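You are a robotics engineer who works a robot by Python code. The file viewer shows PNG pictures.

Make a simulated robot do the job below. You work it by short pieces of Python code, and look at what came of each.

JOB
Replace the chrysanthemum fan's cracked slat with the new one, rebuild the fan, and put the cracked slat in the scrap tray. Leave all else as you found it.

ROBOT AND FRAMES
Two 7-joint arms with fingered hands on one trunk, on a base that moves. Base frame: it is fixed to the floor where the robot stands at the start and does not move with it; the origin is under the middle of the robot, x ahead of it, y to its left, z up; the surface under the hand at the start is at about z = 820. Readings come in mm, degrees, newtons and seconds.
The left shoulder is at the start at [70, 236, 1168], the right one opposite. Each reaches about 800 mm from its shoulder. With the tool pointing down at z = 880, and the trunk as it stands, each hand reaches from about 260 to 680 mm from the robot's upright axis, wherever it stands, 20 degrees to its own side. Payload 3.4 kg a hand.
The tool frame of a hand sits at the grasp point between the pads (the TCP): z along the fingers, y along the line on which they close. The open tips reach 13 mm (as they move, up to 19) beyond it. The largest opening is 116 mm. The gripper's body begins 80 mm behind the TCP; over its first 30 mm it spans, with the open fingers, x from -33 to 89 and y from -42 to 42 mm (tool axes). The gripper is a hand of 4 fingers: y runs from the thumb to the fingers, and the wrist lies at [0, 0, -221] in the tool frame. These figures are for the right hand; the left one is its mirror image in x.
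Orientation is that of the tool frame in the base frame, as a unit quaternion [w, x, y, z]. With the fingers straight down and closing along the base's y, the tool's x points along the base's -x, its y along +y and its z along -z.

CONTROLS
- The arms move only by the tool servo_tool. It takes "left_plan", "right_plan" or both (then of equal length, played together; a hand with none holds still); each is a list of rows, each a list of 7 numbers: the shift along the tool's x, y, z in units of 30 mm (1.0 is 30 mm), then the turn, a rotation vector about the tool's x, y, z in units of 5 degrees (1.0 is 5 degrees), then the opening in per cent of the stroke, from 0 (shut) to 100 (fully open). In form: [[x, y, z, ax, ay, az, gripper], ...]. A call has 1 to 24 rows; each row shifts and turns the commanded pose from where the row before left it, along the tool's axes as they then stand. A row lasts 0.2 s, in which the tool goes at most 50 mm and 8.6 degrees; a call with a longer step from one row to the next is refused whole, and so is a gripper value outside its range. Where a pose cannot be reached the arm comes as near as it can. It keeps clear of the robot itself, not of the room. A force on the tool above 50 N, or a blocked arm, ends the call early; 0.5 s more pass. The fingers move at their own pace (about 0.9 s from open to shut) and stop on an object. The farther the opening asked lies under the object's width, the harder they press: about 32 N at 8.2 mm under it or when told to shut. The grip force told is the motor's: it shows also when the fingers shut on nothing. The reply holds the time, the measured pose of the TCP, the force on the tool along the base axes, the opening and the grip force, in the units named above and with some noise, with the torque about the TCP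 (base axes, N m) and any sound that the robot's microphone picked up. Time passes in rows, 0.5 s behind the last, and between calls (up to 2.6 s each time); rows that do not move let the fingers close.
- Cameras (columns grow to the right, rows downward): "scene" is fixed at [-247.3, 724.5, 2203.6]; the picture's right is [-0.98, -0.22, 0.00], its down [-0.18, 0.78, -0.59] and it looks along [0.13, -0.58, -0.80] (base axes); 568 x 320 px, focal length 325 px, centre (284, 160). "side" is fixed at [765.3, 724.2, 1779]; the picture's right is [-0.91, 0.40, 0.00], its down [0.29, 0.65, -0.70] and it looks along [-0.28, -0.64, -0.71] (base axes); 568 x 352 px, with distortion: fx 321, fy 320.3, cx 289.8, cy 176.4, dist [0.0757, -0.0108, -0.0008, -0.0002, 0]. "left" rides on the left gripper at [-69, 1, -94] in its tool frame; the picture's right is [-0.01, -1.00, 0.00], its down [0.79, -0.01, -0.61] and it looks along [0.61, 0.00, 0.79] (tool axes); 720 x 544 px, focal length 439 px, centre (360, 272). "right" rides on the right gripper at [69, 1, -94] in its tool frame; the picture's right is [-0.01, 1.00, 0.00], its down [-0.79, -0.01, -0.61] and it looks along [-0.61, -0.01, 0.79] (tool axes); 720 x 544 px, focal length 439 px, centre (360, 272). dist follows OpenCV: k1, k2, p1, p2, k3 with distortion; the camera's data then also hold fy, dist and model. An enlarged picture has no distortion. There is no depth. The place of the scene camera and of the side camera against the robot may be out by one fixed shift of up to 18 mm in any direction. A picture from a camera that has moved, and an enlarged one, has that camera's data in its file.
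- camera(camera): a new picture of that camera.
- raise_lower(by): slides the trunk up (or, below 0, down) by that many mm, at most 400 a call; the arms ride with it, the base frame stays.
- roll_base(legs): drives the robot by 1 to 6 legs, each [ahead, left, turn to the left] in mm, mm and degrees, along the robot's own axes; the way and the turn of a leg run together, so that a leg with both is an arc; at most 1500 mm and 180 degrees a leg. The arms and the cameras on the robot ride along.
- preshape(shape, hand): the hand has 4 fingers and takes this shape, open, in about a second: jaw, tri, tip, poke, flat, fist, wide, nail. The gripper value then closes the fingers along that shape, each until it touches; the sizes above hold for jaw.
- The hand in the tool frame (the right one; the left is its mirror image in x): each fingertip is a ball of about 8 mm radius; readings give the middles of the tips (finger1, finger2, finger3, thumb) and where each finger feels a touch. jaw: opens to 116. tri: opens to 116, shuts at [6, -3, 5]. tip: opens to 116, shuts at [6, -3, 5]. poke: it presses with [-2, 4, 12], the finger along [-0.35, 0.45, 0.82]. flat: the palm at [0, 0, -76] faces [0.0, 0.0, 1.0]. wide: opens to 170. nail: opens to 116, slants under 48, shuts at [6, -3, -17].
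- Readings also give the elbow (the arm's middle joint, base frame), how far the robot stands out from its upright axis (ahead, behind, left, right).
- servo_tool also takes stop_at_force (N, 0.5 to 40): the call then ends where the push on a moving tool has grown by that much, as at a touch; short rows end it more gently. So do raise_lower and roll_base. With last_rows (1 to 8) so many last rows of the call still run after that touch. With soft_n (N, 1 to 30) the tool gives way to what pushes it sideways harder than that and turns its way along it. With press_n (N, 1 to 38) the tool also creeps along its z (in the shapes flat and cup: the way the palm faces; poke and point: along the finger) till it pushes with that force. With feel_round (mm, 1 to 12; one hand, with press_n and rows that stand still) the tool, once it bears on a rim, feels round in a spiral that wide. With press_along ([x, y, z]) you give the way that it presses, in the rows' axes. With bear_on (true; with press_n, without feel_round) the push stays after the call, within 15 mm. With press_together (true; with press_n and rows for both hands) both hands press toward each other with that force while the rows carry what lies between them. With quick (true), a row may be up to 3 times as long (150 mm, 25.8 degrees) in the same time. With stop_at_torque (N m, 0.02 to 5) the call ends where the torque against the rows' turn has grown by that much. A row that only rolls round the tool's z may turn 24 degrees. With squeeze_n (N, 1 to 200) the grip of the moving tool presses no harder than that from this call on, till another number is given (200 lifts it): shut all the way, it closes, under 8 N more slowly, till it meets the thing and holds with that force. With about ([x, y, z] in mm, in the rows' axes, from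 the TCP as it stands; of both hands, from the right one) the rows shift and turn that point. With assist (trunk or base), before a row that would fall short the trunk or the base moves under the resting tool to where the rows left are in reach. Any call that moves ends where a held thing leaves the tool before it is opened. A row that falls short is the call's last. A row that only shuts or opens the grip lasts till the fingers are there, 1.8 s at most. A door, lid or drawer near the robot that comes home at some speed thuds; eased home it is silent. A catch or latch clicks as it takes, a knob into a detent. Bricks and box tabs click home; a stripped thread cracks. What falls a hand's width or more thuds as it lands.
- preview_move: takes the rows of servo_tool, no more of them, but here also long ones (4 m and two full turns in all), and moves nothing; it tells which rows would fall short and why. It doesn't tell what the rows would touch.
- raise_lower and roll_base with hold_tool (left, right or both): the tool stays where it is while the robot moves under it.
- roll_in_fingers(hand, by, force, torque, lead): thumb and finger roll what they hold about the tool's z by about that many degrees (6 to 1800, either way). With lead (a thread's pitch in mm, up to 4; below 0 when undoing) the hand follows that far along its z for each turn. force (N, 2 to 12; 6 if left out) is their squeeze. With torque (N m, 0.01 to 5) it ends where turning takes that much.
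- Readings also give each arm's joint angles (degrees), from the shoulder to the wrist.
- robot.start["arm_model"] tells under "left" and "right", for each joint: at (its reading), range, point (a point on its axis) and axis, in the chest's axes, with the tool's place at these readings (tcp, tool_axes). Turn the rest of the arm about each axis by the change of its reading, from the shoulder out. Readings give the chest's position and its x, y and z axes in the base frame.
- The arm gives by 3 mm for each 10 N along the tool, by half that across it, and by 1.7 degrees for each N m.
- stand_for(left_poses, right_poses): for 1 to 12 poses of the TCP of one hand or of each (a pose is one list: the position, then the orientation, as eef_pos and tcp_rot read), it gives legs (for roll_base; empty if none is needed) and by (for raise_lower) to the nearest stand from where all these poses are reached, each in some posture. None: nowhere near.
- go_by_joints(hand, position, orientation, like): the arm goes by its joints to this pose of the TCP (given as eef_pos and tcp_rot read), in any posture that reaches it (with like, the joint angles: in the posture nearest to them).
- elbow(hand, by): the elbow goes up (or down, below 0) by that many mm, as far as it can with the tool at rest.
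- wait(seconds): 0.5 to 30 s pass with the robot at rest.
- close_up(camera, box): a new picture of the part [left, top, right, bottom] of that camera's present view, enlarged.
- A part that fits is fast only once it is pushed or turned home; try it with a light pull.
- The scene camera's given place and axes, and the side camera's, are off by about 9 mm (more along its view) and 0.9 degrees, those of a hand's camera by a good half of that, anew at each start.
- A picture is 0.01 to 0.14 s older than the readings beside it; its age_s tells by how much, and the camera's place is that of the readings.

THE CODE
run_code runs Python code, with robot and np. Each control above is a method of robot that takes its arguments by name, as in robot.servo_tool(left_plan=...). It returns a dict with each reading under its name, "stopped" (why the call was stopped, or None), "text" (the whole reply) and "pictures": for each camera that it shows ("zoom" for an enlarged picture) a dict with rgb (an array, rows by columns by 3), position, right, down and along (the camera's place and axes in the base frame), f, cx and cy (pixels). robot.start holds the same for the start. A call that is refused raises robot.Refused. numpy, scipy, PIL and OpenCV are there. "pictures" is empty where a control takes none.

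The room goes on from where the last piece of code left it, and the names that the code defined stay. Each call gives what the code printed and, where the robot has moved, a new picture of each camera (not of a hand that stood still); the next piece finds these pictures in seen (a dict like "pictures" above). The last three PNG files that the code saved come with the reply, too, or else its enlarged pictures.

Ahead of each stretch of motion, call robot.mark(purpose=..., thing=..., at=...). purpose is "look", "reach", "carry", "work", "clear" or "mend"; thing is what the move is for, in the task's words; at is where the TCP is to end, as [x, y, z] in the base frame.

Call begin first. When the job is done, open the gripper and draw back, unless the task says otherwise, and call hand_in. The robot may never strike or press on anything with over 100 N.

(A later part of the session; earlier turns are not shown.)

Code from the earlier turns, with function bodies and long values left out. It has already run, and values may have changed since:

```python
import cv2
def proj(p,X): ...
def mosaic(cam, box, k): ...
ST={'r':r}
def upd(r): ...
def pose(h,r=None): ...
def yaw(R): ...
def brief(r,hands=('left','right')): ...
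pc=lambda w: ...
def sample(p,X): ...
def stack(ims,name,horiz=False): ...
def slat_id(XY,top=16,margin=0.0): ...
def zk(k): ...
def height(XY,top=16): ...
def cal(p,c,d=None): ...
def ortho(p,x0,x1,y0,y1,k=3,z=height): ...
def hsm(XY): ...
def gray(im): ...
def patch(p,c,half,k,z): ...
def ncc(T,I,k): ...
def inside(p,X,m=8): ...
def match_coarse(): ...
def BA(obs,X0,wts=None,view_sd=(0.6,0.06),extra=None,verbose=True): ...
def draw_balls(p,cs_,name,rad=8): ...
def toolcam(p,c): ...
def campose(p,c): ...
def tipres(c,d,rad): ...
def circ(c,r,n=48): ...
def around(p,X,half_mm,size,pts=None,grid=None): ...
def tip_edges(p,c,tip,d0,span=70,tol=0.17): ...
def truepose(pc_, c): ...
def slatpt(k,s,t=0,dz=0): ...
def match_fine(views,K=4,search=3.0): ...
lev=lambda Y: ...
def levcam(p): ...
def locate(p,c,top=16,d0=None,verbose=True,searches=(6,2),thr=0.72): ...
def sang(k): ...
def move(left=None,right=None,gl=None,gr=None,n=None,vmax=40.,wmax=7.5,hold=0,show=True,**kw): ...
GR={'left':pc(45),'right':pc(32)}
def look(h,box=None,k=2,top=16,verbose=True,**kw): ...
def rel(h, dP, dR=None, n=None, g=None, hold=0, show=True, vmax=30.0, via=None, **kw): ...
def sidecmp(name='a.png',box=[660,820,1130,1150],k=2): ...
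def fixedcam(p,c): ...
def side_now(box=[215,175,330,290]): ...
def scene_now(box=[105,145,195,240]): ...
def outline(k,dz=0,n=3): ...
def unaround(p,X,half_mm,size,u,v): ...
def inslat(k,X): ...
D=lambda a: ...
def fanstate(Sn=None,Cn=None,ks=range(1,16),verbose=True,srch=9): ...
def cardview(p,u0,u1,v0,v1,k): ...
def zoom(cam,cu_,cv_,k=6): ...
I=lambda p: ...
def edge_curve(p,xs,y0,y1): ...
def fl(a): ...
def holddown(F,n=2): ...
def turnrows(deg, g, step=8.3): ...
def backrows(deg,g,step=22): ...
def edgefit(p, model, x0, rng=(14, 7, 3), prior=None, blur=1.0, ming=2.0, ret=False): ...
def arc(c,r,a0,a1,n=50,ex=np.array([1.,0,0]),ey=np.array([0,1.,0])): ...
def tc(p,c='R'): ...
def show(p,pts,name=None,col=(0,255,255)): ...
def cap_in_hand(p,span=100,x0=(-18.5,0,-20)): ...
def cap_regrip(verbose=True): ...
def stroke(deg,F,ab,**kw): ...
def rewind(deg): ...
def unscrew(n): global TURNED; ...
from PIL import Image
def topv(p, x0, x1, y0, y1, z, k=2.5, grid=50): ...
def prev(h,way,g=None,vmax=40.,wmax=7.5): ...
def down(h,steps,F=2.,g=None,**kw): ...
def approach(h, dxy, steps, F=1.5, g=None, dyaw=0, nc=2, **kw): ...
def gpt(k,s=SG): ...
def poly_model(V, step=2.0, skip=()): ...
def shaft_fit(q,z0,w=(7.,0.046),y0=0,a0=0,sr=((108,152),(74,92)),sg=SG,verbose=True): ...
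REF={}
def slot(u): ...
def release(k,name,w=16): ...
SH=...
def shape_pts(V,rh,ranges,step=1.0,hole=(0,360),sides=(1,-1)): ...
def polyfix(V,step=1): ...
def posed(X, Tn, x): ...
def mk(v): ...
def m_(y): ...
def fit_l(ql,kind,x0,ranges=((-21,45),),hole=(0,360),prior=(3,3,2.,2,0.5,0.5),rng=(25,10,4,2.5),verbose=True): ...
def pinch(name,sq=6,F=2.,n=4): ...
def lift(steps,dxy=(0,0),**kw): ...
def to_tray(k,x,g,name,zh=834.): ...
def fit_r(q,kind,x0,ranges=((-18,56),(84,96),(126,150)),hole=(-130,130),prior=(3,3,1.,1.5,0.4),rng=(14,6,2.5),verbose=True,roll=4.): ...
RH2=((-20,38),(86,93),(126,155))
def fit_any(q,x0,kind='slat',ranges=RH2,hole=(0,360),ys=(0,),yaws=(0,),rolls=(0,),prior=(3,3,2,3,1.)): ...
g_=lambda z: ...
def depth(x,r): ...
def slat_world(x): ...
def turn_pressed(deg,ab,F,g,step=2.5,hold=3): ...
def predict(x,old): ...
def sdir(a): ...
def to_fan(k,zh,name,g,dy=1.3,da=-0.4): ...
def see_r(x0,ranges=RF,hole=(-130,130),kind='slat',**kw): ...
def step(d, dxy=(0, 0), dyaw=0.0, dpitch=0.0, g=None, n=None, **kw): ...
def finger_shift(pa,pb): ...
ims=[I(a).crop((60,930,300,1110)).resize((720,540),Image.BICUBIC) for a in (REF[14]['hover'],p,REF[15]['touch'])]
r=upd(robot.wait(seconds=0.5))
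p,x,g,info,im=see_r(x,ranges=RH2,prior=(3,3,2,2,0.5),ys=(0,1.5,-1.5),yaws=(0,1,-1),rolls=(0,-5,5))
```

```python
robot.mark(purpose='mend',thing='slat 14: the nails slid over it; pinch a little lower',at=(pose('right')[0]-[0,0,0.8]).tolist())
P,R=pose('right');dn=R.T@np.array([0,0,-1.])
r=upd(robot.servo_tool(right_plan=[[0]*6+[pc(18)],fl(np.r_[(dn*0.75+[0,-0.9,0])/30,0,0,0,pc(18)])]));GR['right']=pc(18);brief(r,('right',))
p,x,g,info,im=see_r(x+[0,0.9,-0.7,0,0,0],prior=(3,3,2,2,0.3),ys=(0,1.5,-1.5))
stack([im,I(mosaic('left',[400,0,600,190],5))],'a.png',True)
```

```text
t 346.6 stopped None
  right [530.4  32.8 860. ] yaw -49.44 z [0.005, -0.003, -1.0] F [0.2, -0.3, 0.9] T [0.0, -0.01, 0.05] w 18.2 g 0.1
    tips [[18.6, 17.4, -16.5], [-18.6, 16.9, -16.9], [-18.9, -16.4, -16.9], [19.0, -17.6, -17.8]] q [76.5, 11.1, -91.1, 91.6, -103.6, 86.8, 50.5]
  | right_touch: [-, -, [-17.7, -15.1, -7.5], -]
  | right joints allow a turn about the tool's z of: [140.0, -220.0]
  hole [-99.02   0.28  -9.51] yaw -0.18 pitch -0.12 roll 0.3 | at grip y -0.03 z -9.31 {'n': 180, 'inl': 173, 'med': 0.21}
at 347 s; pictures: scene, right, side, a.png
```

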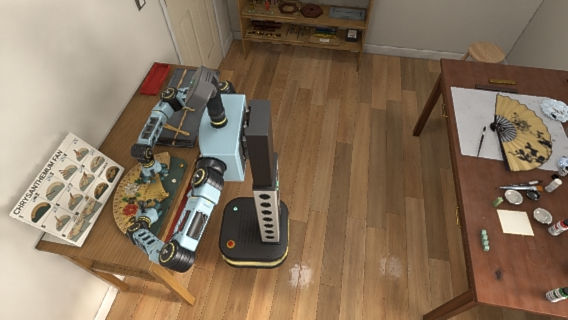

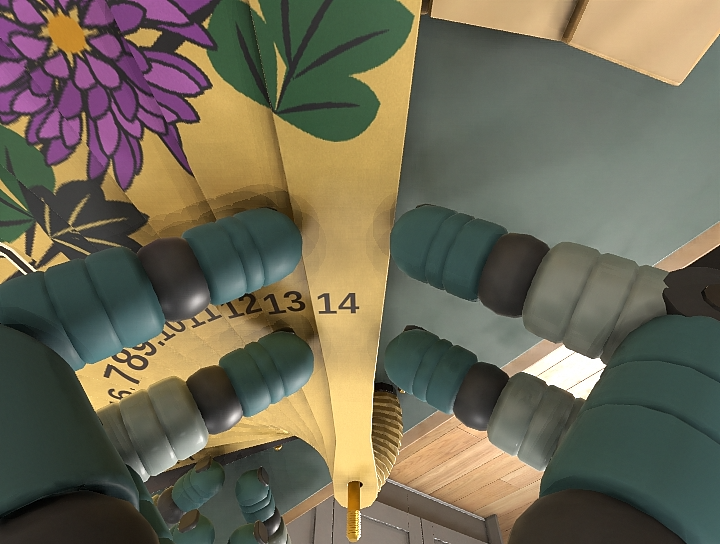

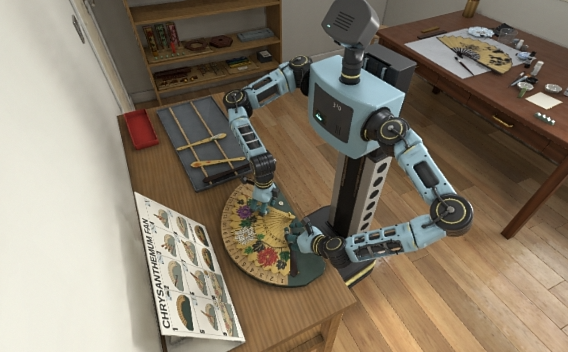

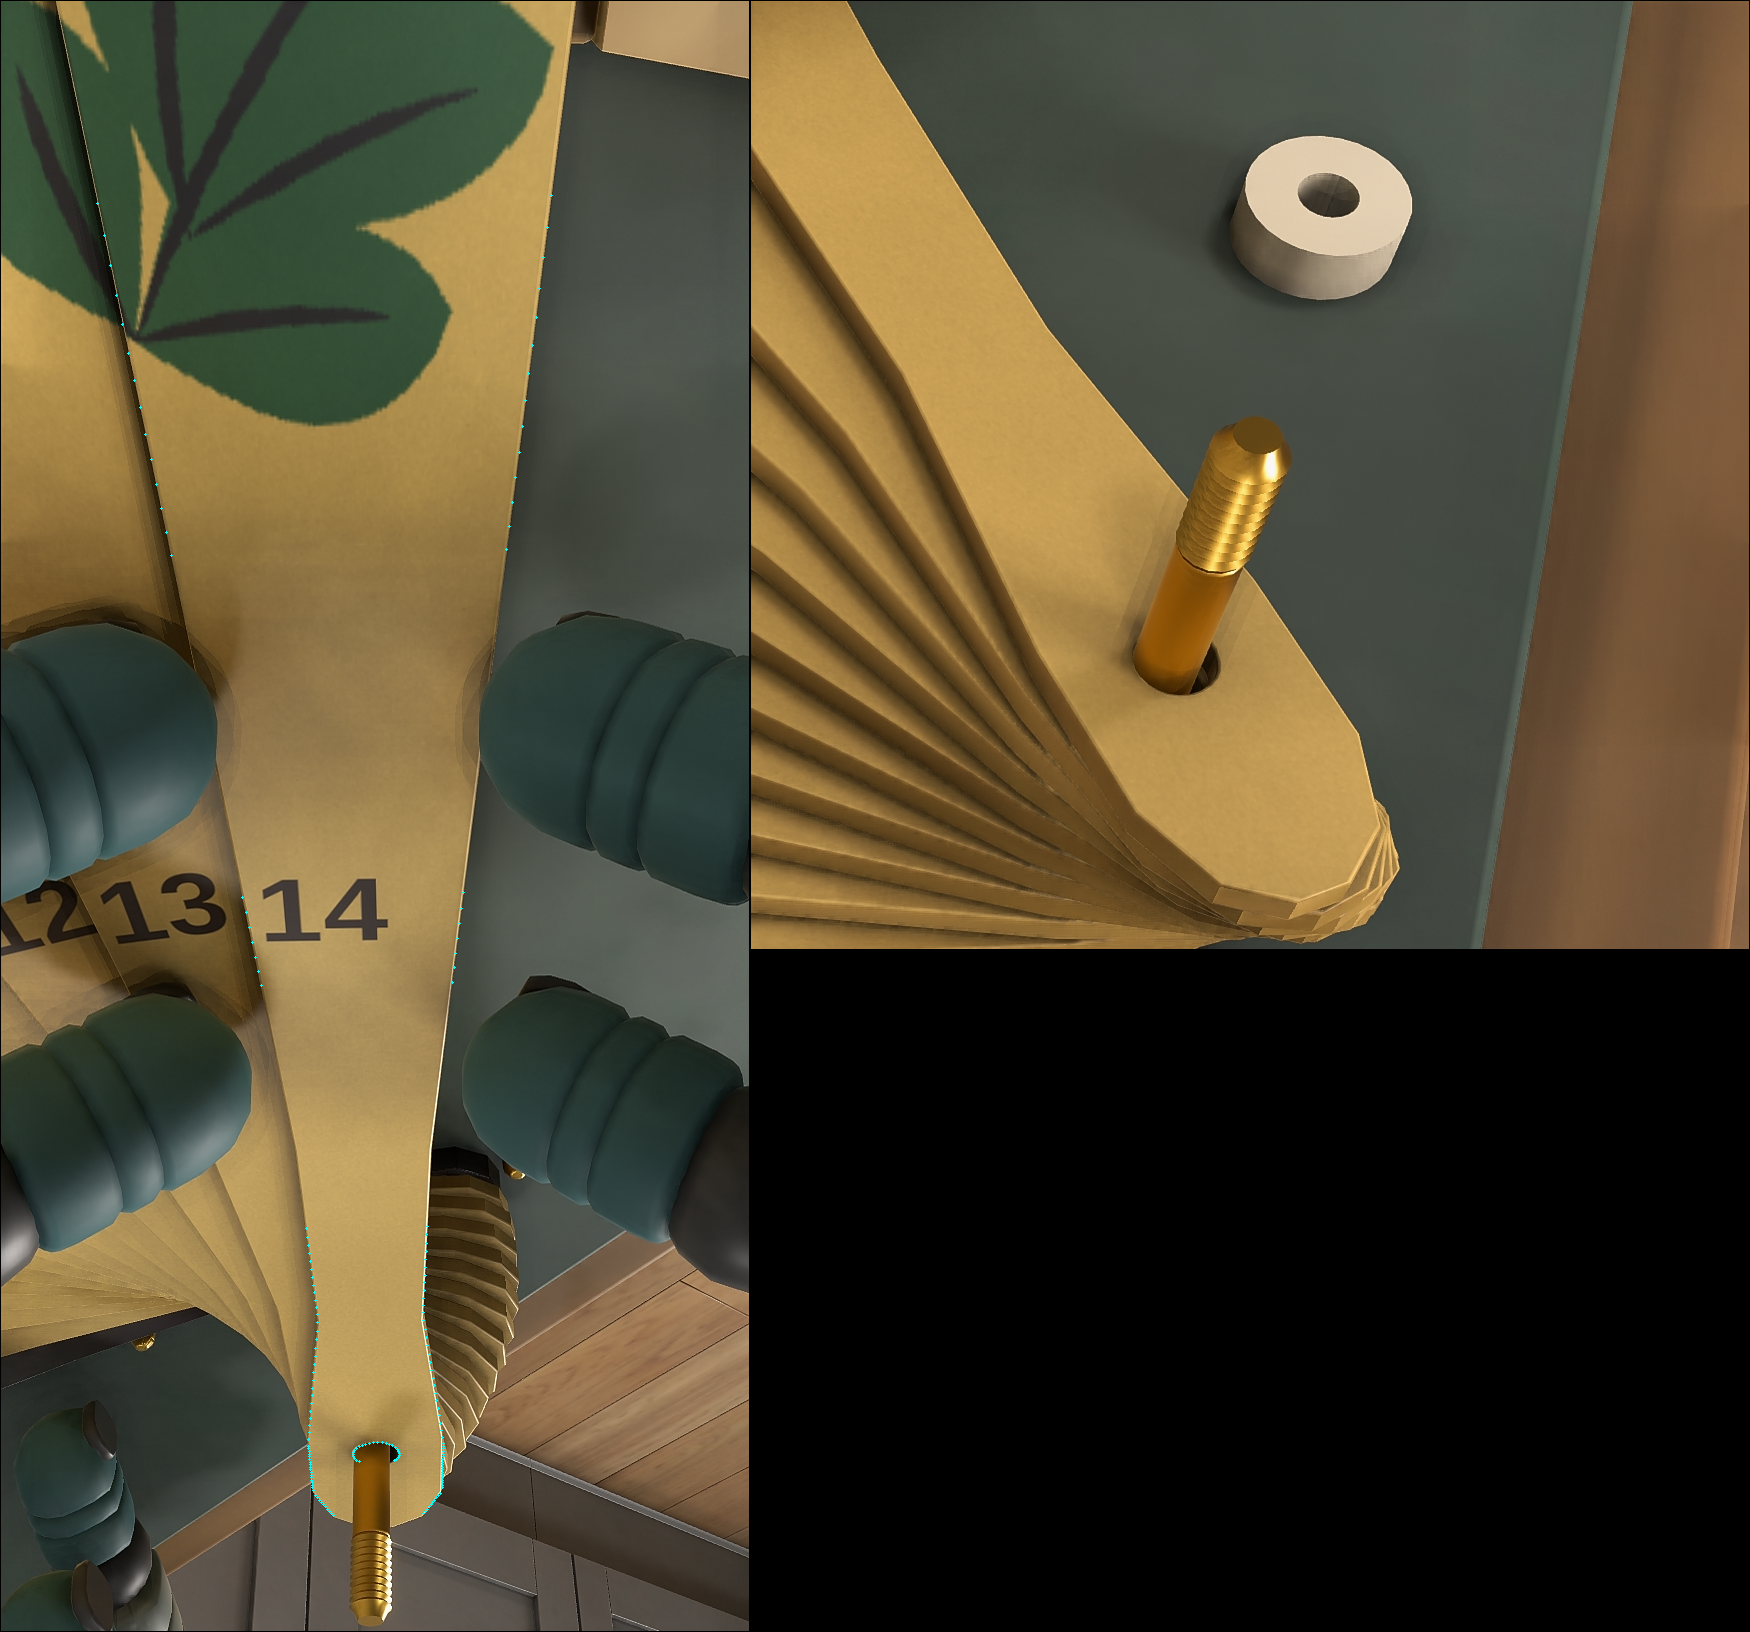

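```python
r=step(-0.6);brief(r,('right',))
p,x,g,info,im=see_r(x+[0,0,0.4,0,0,0],prior=(3,3,2,2,0.3))
```

```text
t 347.1 stopped None
  right [530.3  32.9 860.3] yaw -49.44 z [0.005, -0.003, -1.0] F [0.0, -0.3, 0.6] T [0.02, 0.0, 0.0] w 18.2 g 0.0
    tips [[18.6, 17.4, -16.5], [-18.6, 16.9, -16.9], [-18.9, -16.4, -16.9], [19.0, -17.6, -17.8]] q [76.5, 11.1, -91.0, 91.6, -103.6, 86.8, 50.5]
  | right joints allow a turn about the tool's z of: [140.0, -220.0]
  hole [-99.06   0.29  -9.47] yaw -0.19 pitch -0.11 roll 0.3 | at grip y -0.04 z -9.28 {'n': 180, 'inl': 174, 'med': 0.23}
at 347 s; pictures: scene, side, 993_zoom.png, 994_zoom.png, 995_zoom.png
```

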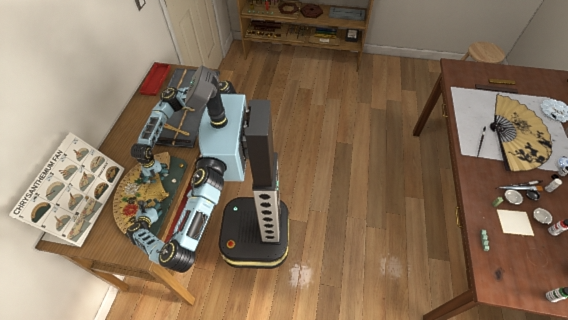

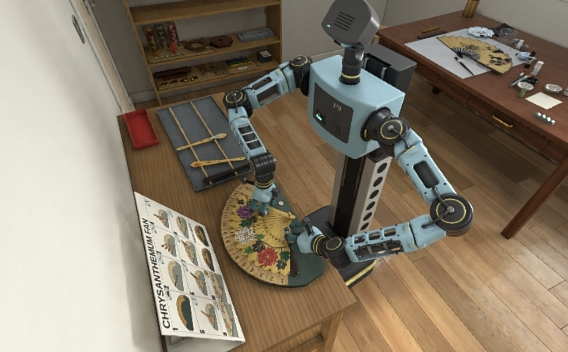

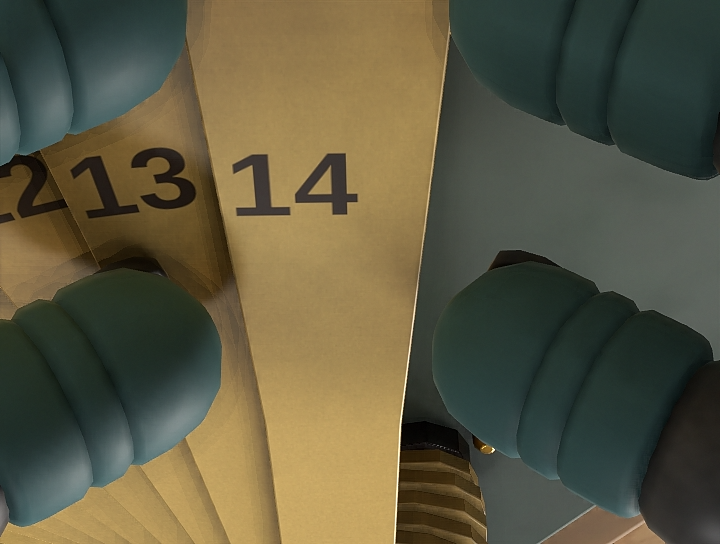

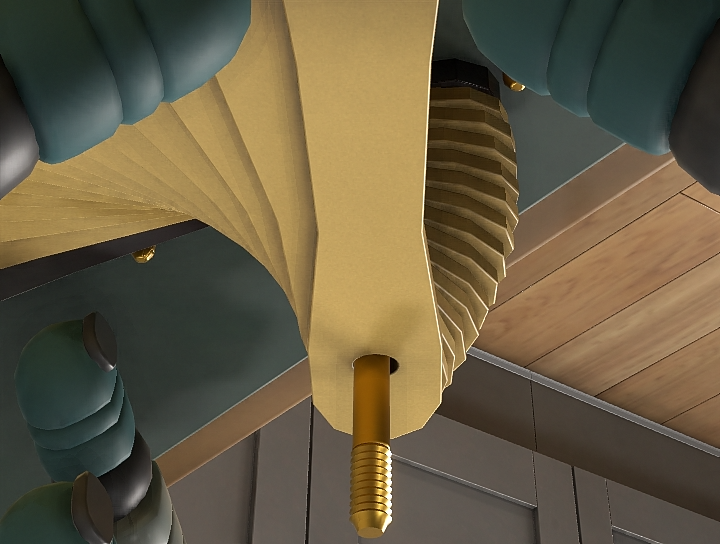

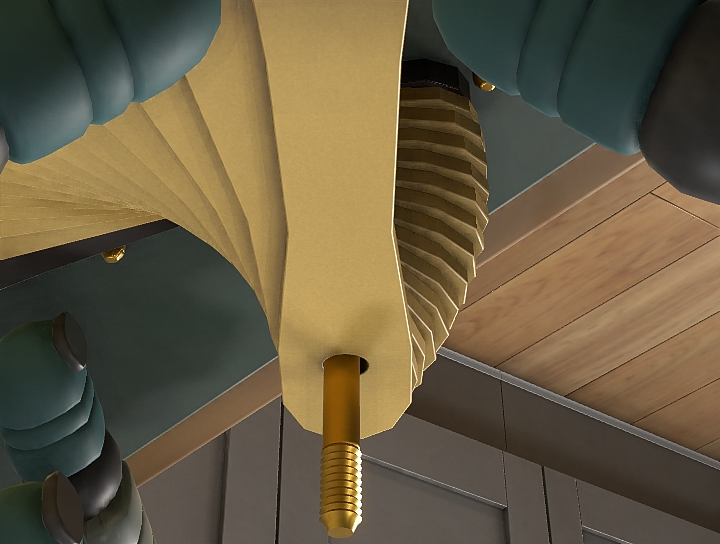

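```python
r=step(-0.6)
p,x,g,info,im=see_r(x+[0,0,0.4,0,0,0],prior=(3,3,2,2,0.3))
if -9.05<g[2]<-8.35:
    REF[14].update(touch=p,touchpose=pose('right'),xt=x)
    robot.mark(purpose='reach',thing='slat 14: pinch',at=pose('right')[0].tolist())
    r=upd(robot.servo_tool(right_plan=[[0]*7],squeeze_n=2.5));GR['right']=0.;brief(r,('right',))
    for i in range(2):
        r=upd(robot.wait(seconds=0.8));brief(r,('right',))
    p,x,g,info,im=see_r(x,ranges=RH2,prior=(3,3,2,2,0.5),ys=(0,1.5,-1.5),rolls=(0,-5,5))
    depth(x,r)
stack([im,I(mosaic('left',[400,0,600,190],5))],'a.png',True)
```

```text
hole [-99.21   0.21  -7.07] yaw -0.19 pitch 0.22 roll 0.3 | at grip y -0.12 z -7.45 {'n': 180, 'inl': 173, 'med': 0.22}
at 348 s; pictures: scene, side, a.png
```

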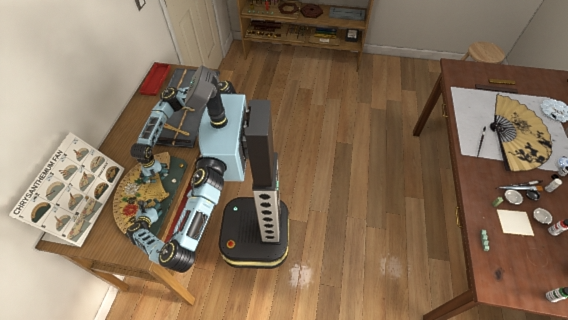

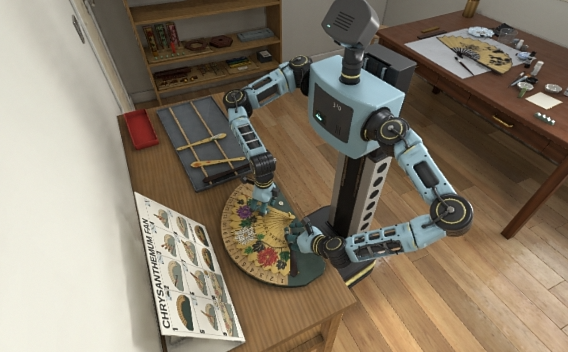

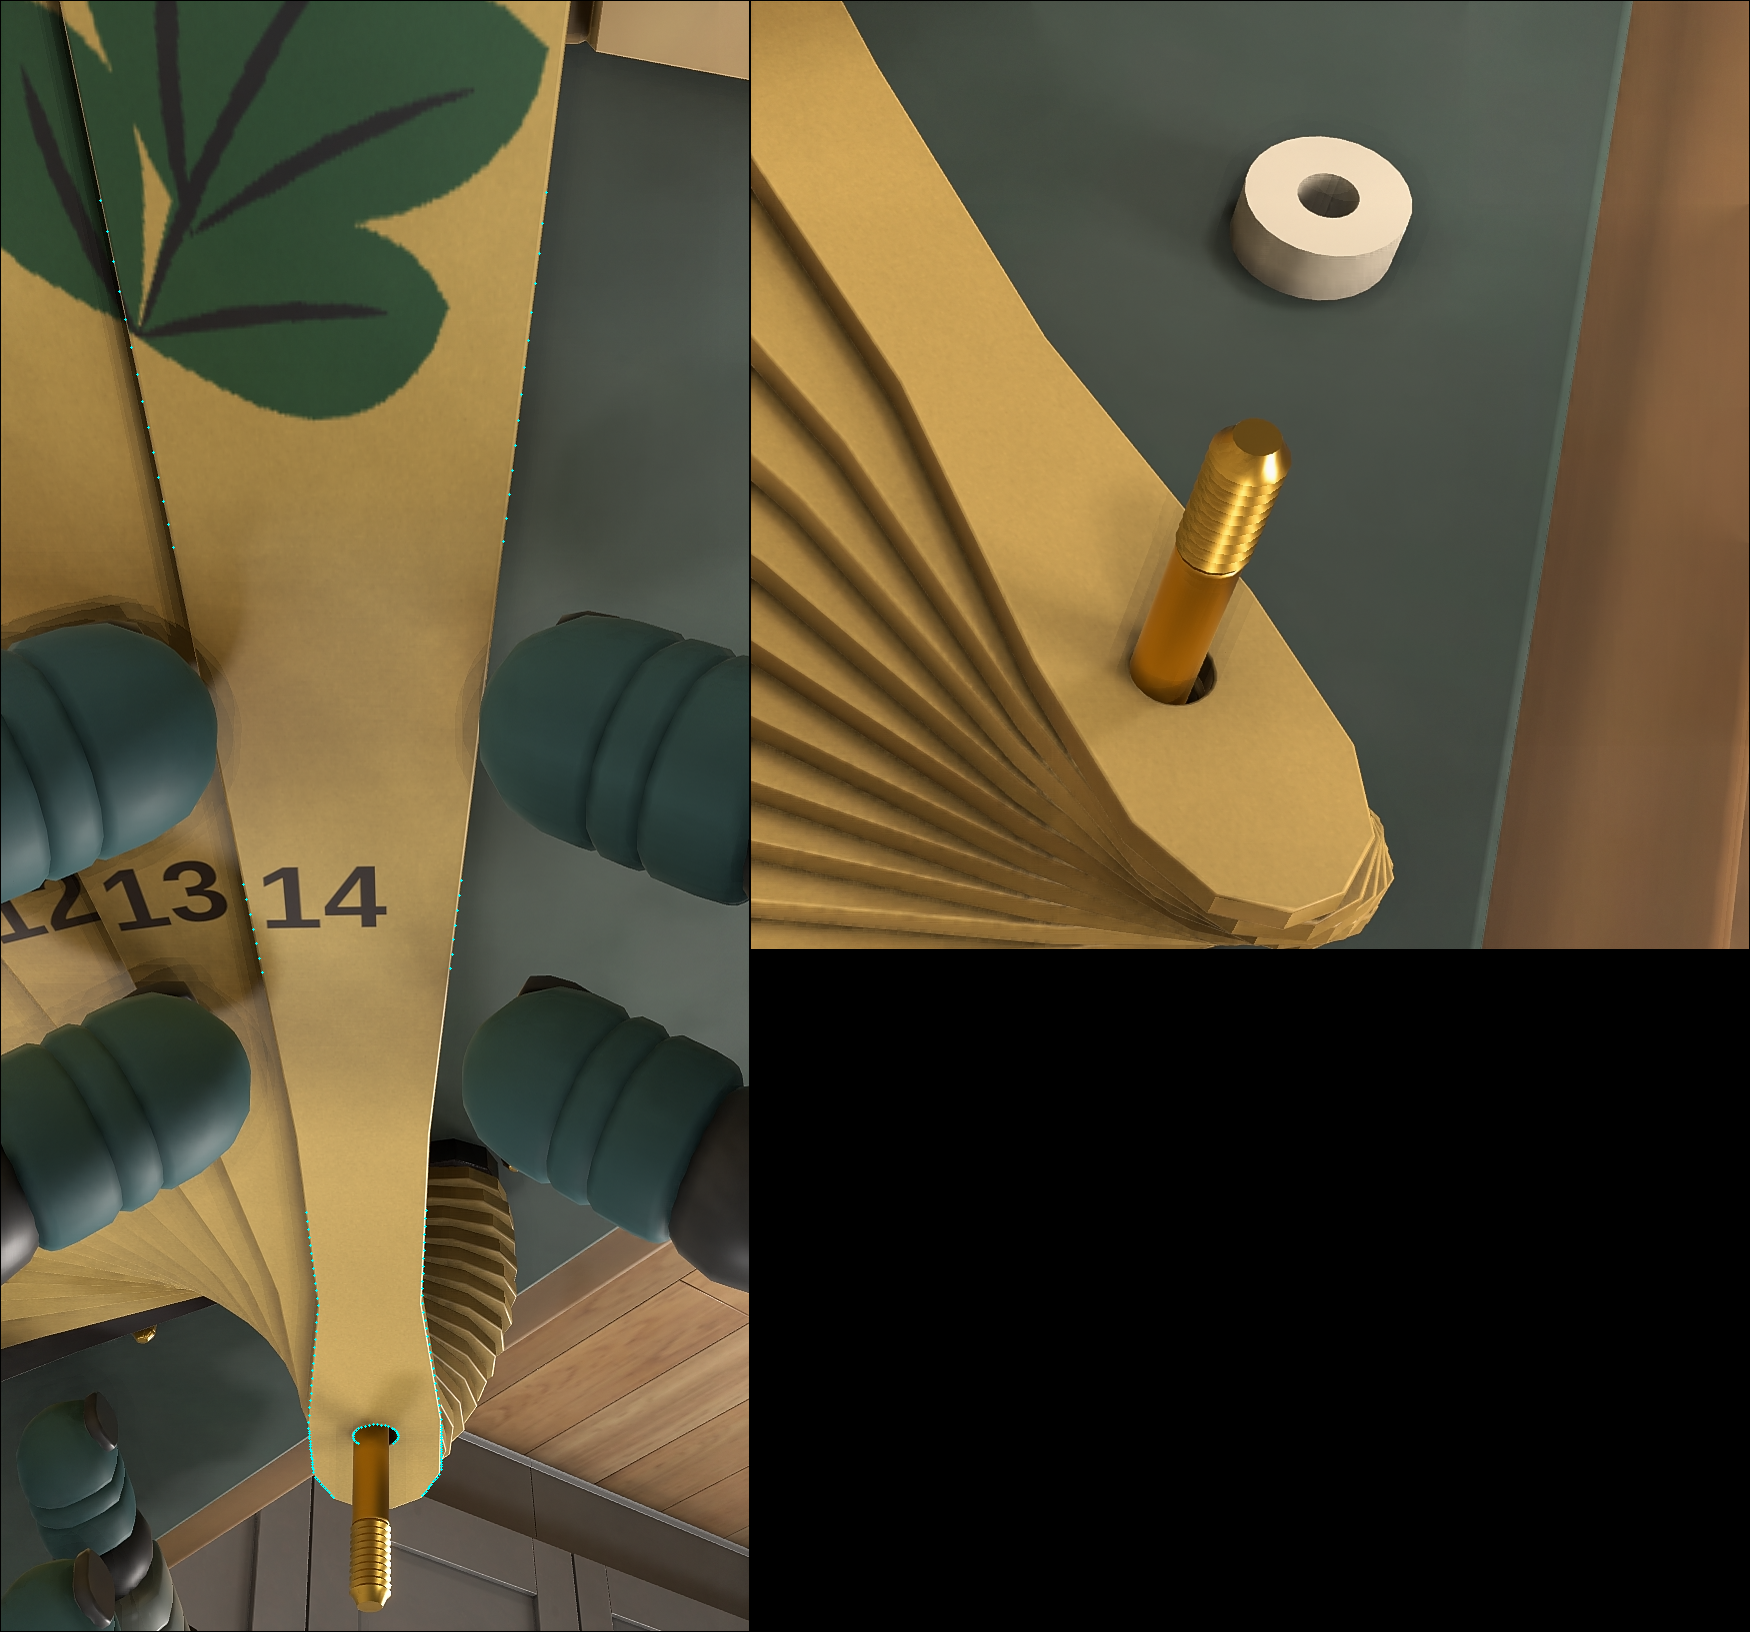

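```python
SG=43.
P,R=pose('right');PL,RL=pose('left')
dP=R@np.array([x[0]+SG,0,0])+R@np.array([0,g[1]+0.2,0]);dP[2]=0
LB=PL+28*D(108)+[0,0,25]
robot.mark(purpose='reach',thing='slat 14: at its neck (the left hand draws back)',at=(P+dP).tolist())
r=move(right=[(P+0.15*dP+[0,0,6],R),(P+0.9*dP+[0,0,8],R),(P+dP+[0,0,4.5],R)],left=[(PL+[0,0,8],RL),(LB,RL)],gr=[pc(18),pc(18),pc(10)],vmax=14)
p=mosaic('right',[230,0,480,544],3);q=tc(p)
RN=((-20,-3),(33,44),(73,99))
x,g,info,pts=fit_any(q,[-43,0,-3,0,0.2,0],ranges=((-20,8),(33,46),(72,99)),hole=(-130,130),ys=(0,1.5,-1.5),prior=(3,3,2,2,0.3))
stack([show(q,[pts]),I(mosaic('left',[380,0,580,190],5))],'a.png',True)
```

```text
t 349.4 stopped None
  left [481.1 196.8 893. ] yaw 108.18 z [0.267, -0.822, -0.504] F [-0.5, 0.7, 0.0] T [0.02, 0.02, 0.0] w 5.4 g 0.1
    tips [[-19.8, 11.0, 4.9], [19.2, 11.0, 5.0], [18.9, -11.7, 5.0], [-19.7, -10.2, 5.0]] q [57.7, 84.3, -86.7, 111.4, 147.0, -45.6, -7.2]
  right [495.1  74.7 865.4] yaw -49.44 z [0.005, -0.003, -1.0] F [0.0, 0.4, 0.2] T [-0.03, -0.03, 0.06] w 10.0 g 0.0
    tips [[18.7, 13.0, -17.0], [-19.2, 13.0, -17.7], [-18.9, -13.9, -16.3], [18.8, -14.1, -17.3]] q [76.4, 2.5, -91.2, 88.7, -103.8, 88.0, 56.1]
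  | left joints allow a turn about the tool's z of: [160.0, -180.0]
  | right joints allow a turn about the tool's z of: [120.0, -230.0]
  hole [-41.81  -0.07  -3.17] yaw -0.19 pitch 0.61 roll -0.4 | at grip y -0.21 z -3.61 {'n': 133, 'inl': 124, 'med': 0.37}
at 349 s; pictures: scene, right, left, side, a.png
```

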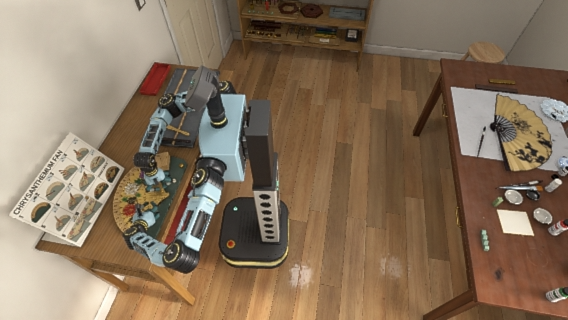

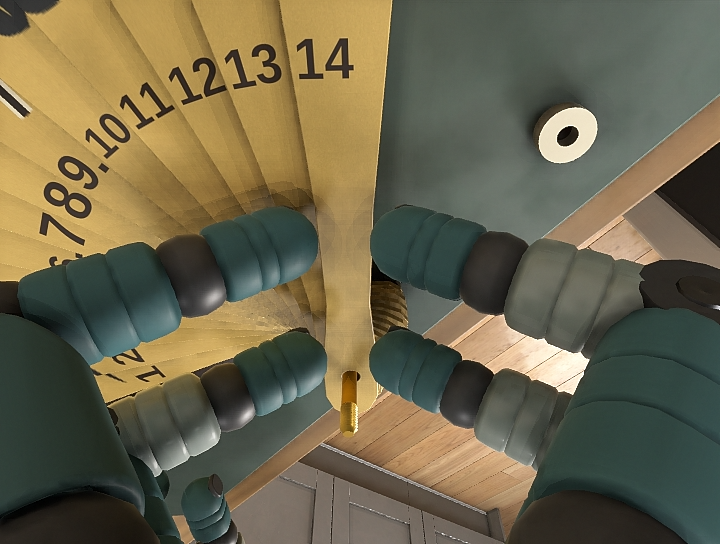

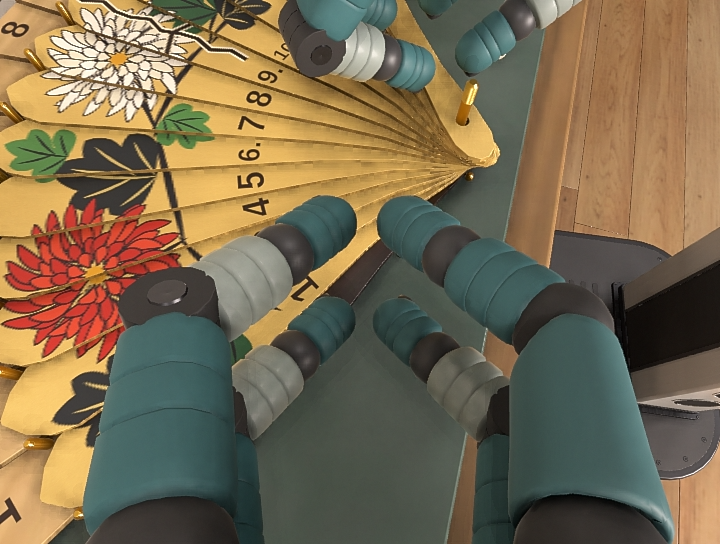

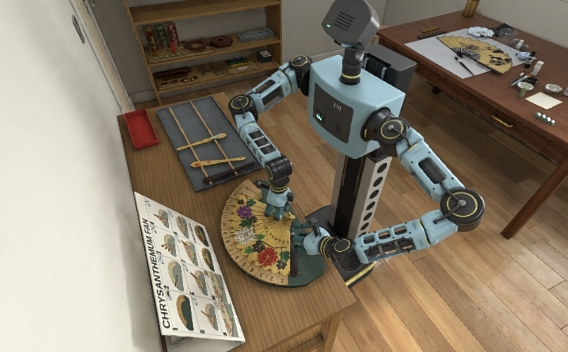

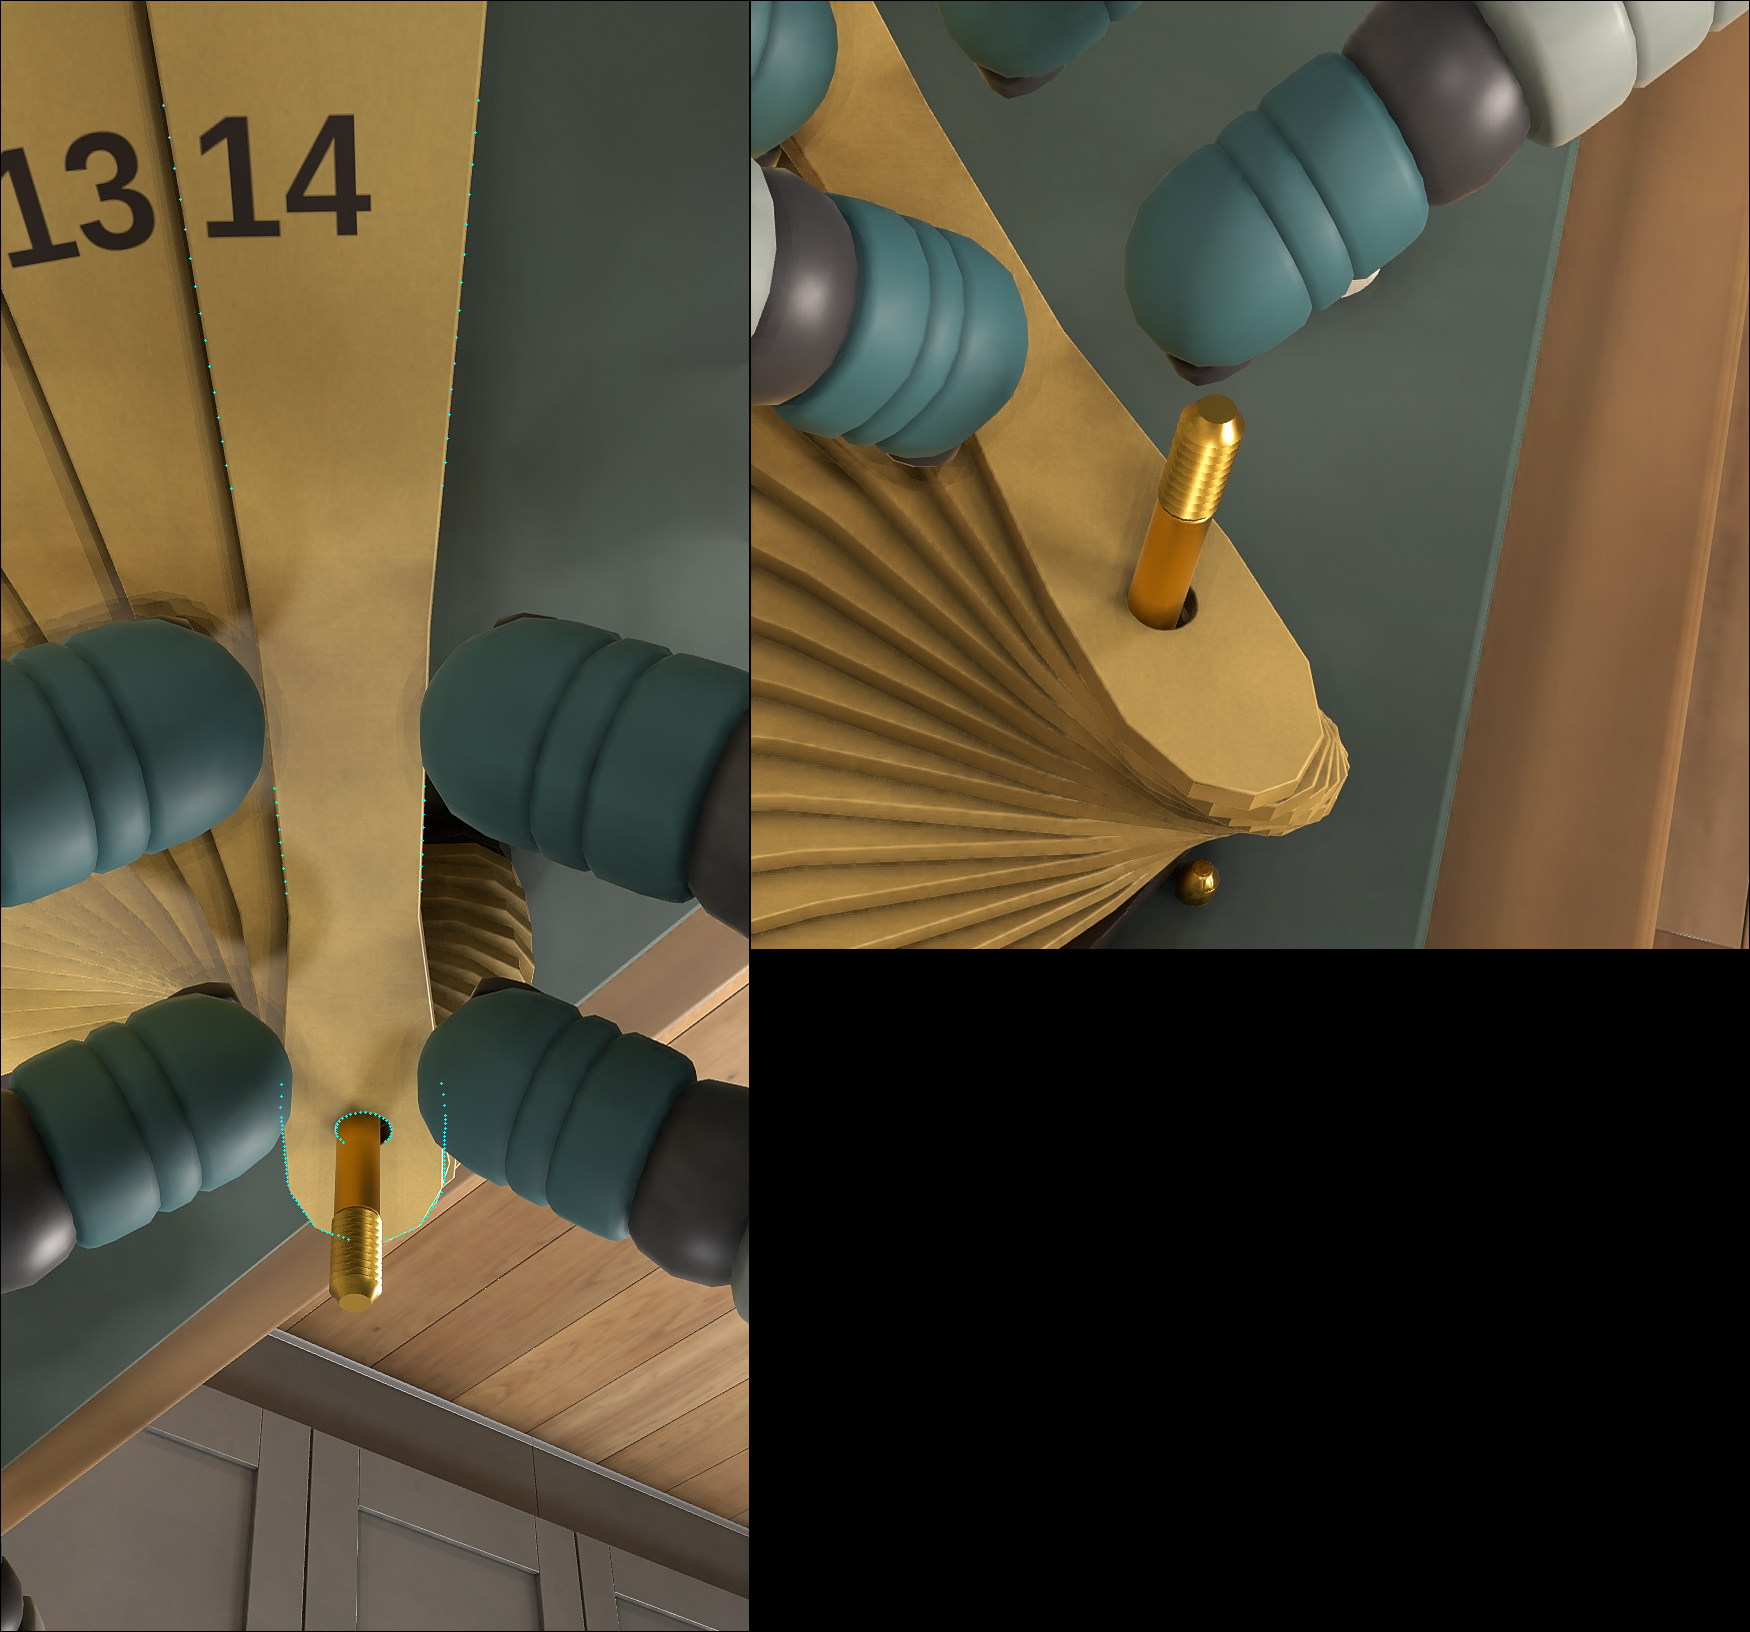

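```python
import inspect
brief(ST['r'])
print(SH['slat']['V'].round(1).tolist(), SH['slat']['rh'])
print('SG',SG,'x',x,'g',g)
RN=((-20,8),(33,46),(72,99))
p,x,g,info,im=see_r(x,ranges=RN,hole=(0,360))
im.save('/tmp/a.png')
pl=mosaic('left',[380,0,580,190],5);I(pl).save('/tmp/b.png')
ps=robot.camera(camera='side')['pictures']['side'];pcn=robot.camera(camera='scene')['pictures']['scene']
stack([I(ps).resize((1136,704)),I(pcn).resize((1136,640))],'/tmp/c.png')
```

```text
t 349.4 stopped None
  left [481.1 196.8 893. ] yaw 108.18 z [0.267, -0.822, -0.504] F [-0.5, 0.7, 0.0] T [0.02, 0.02, 0.0] w 5.4 g 0.1
    tips [[-19.8, 11.0, 4.9], [19.2, 11.0, 5.0], [18.9, -11.7, 5.0], [-19.7, -10.2, 5.0]] q [57.7, 84.3, -86.7, 111.4, 147.0, -45.6, -7.2]
  right [495.1  74.7 865.4] yaw -49.44 z [0.005, -0.003, -1.0] F [0.0, 0.4, 0.2] T [-0.03, -0.03, 0.06] w 10.0 g 0.0
    tips [[18.7, 13.0, -17.0], [-19.2, 13.0, -17.7], [-18.9, -13.9, -16.3], [18.8, -14.1, -17.3]] q [76.4, 2.5, -91.2, 88.7, -103.8, 88.0, 56.1]
  | left joints allow a turn about the tool's z of: [160.0, -180.0]
  | right joints allow a turn about the tool's z of: [120.0, -230.0]
[[-20.3, 1.6], [-17.6, 5.9], [-10.2, 8.7], [3.2, 8.6], [31.7, 6.0], [61.7, 6.8], [185.0, 16.0]] 2.97
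SG 43.0 x [-41.81  -0.07  -3.17  -0.19   0.61  -0.38] g [-0.   -0.21 -3.61]
  hole [-41.76  -0.07  -3.19] yaw -0.19 pitch 0.61 roll -0.4 | at grip y -0.21 z -3.64 {'n': 136, 'inl': 123, 'med': 0.36}
at 349 s; pictures: a.png, b.png, c.png
```

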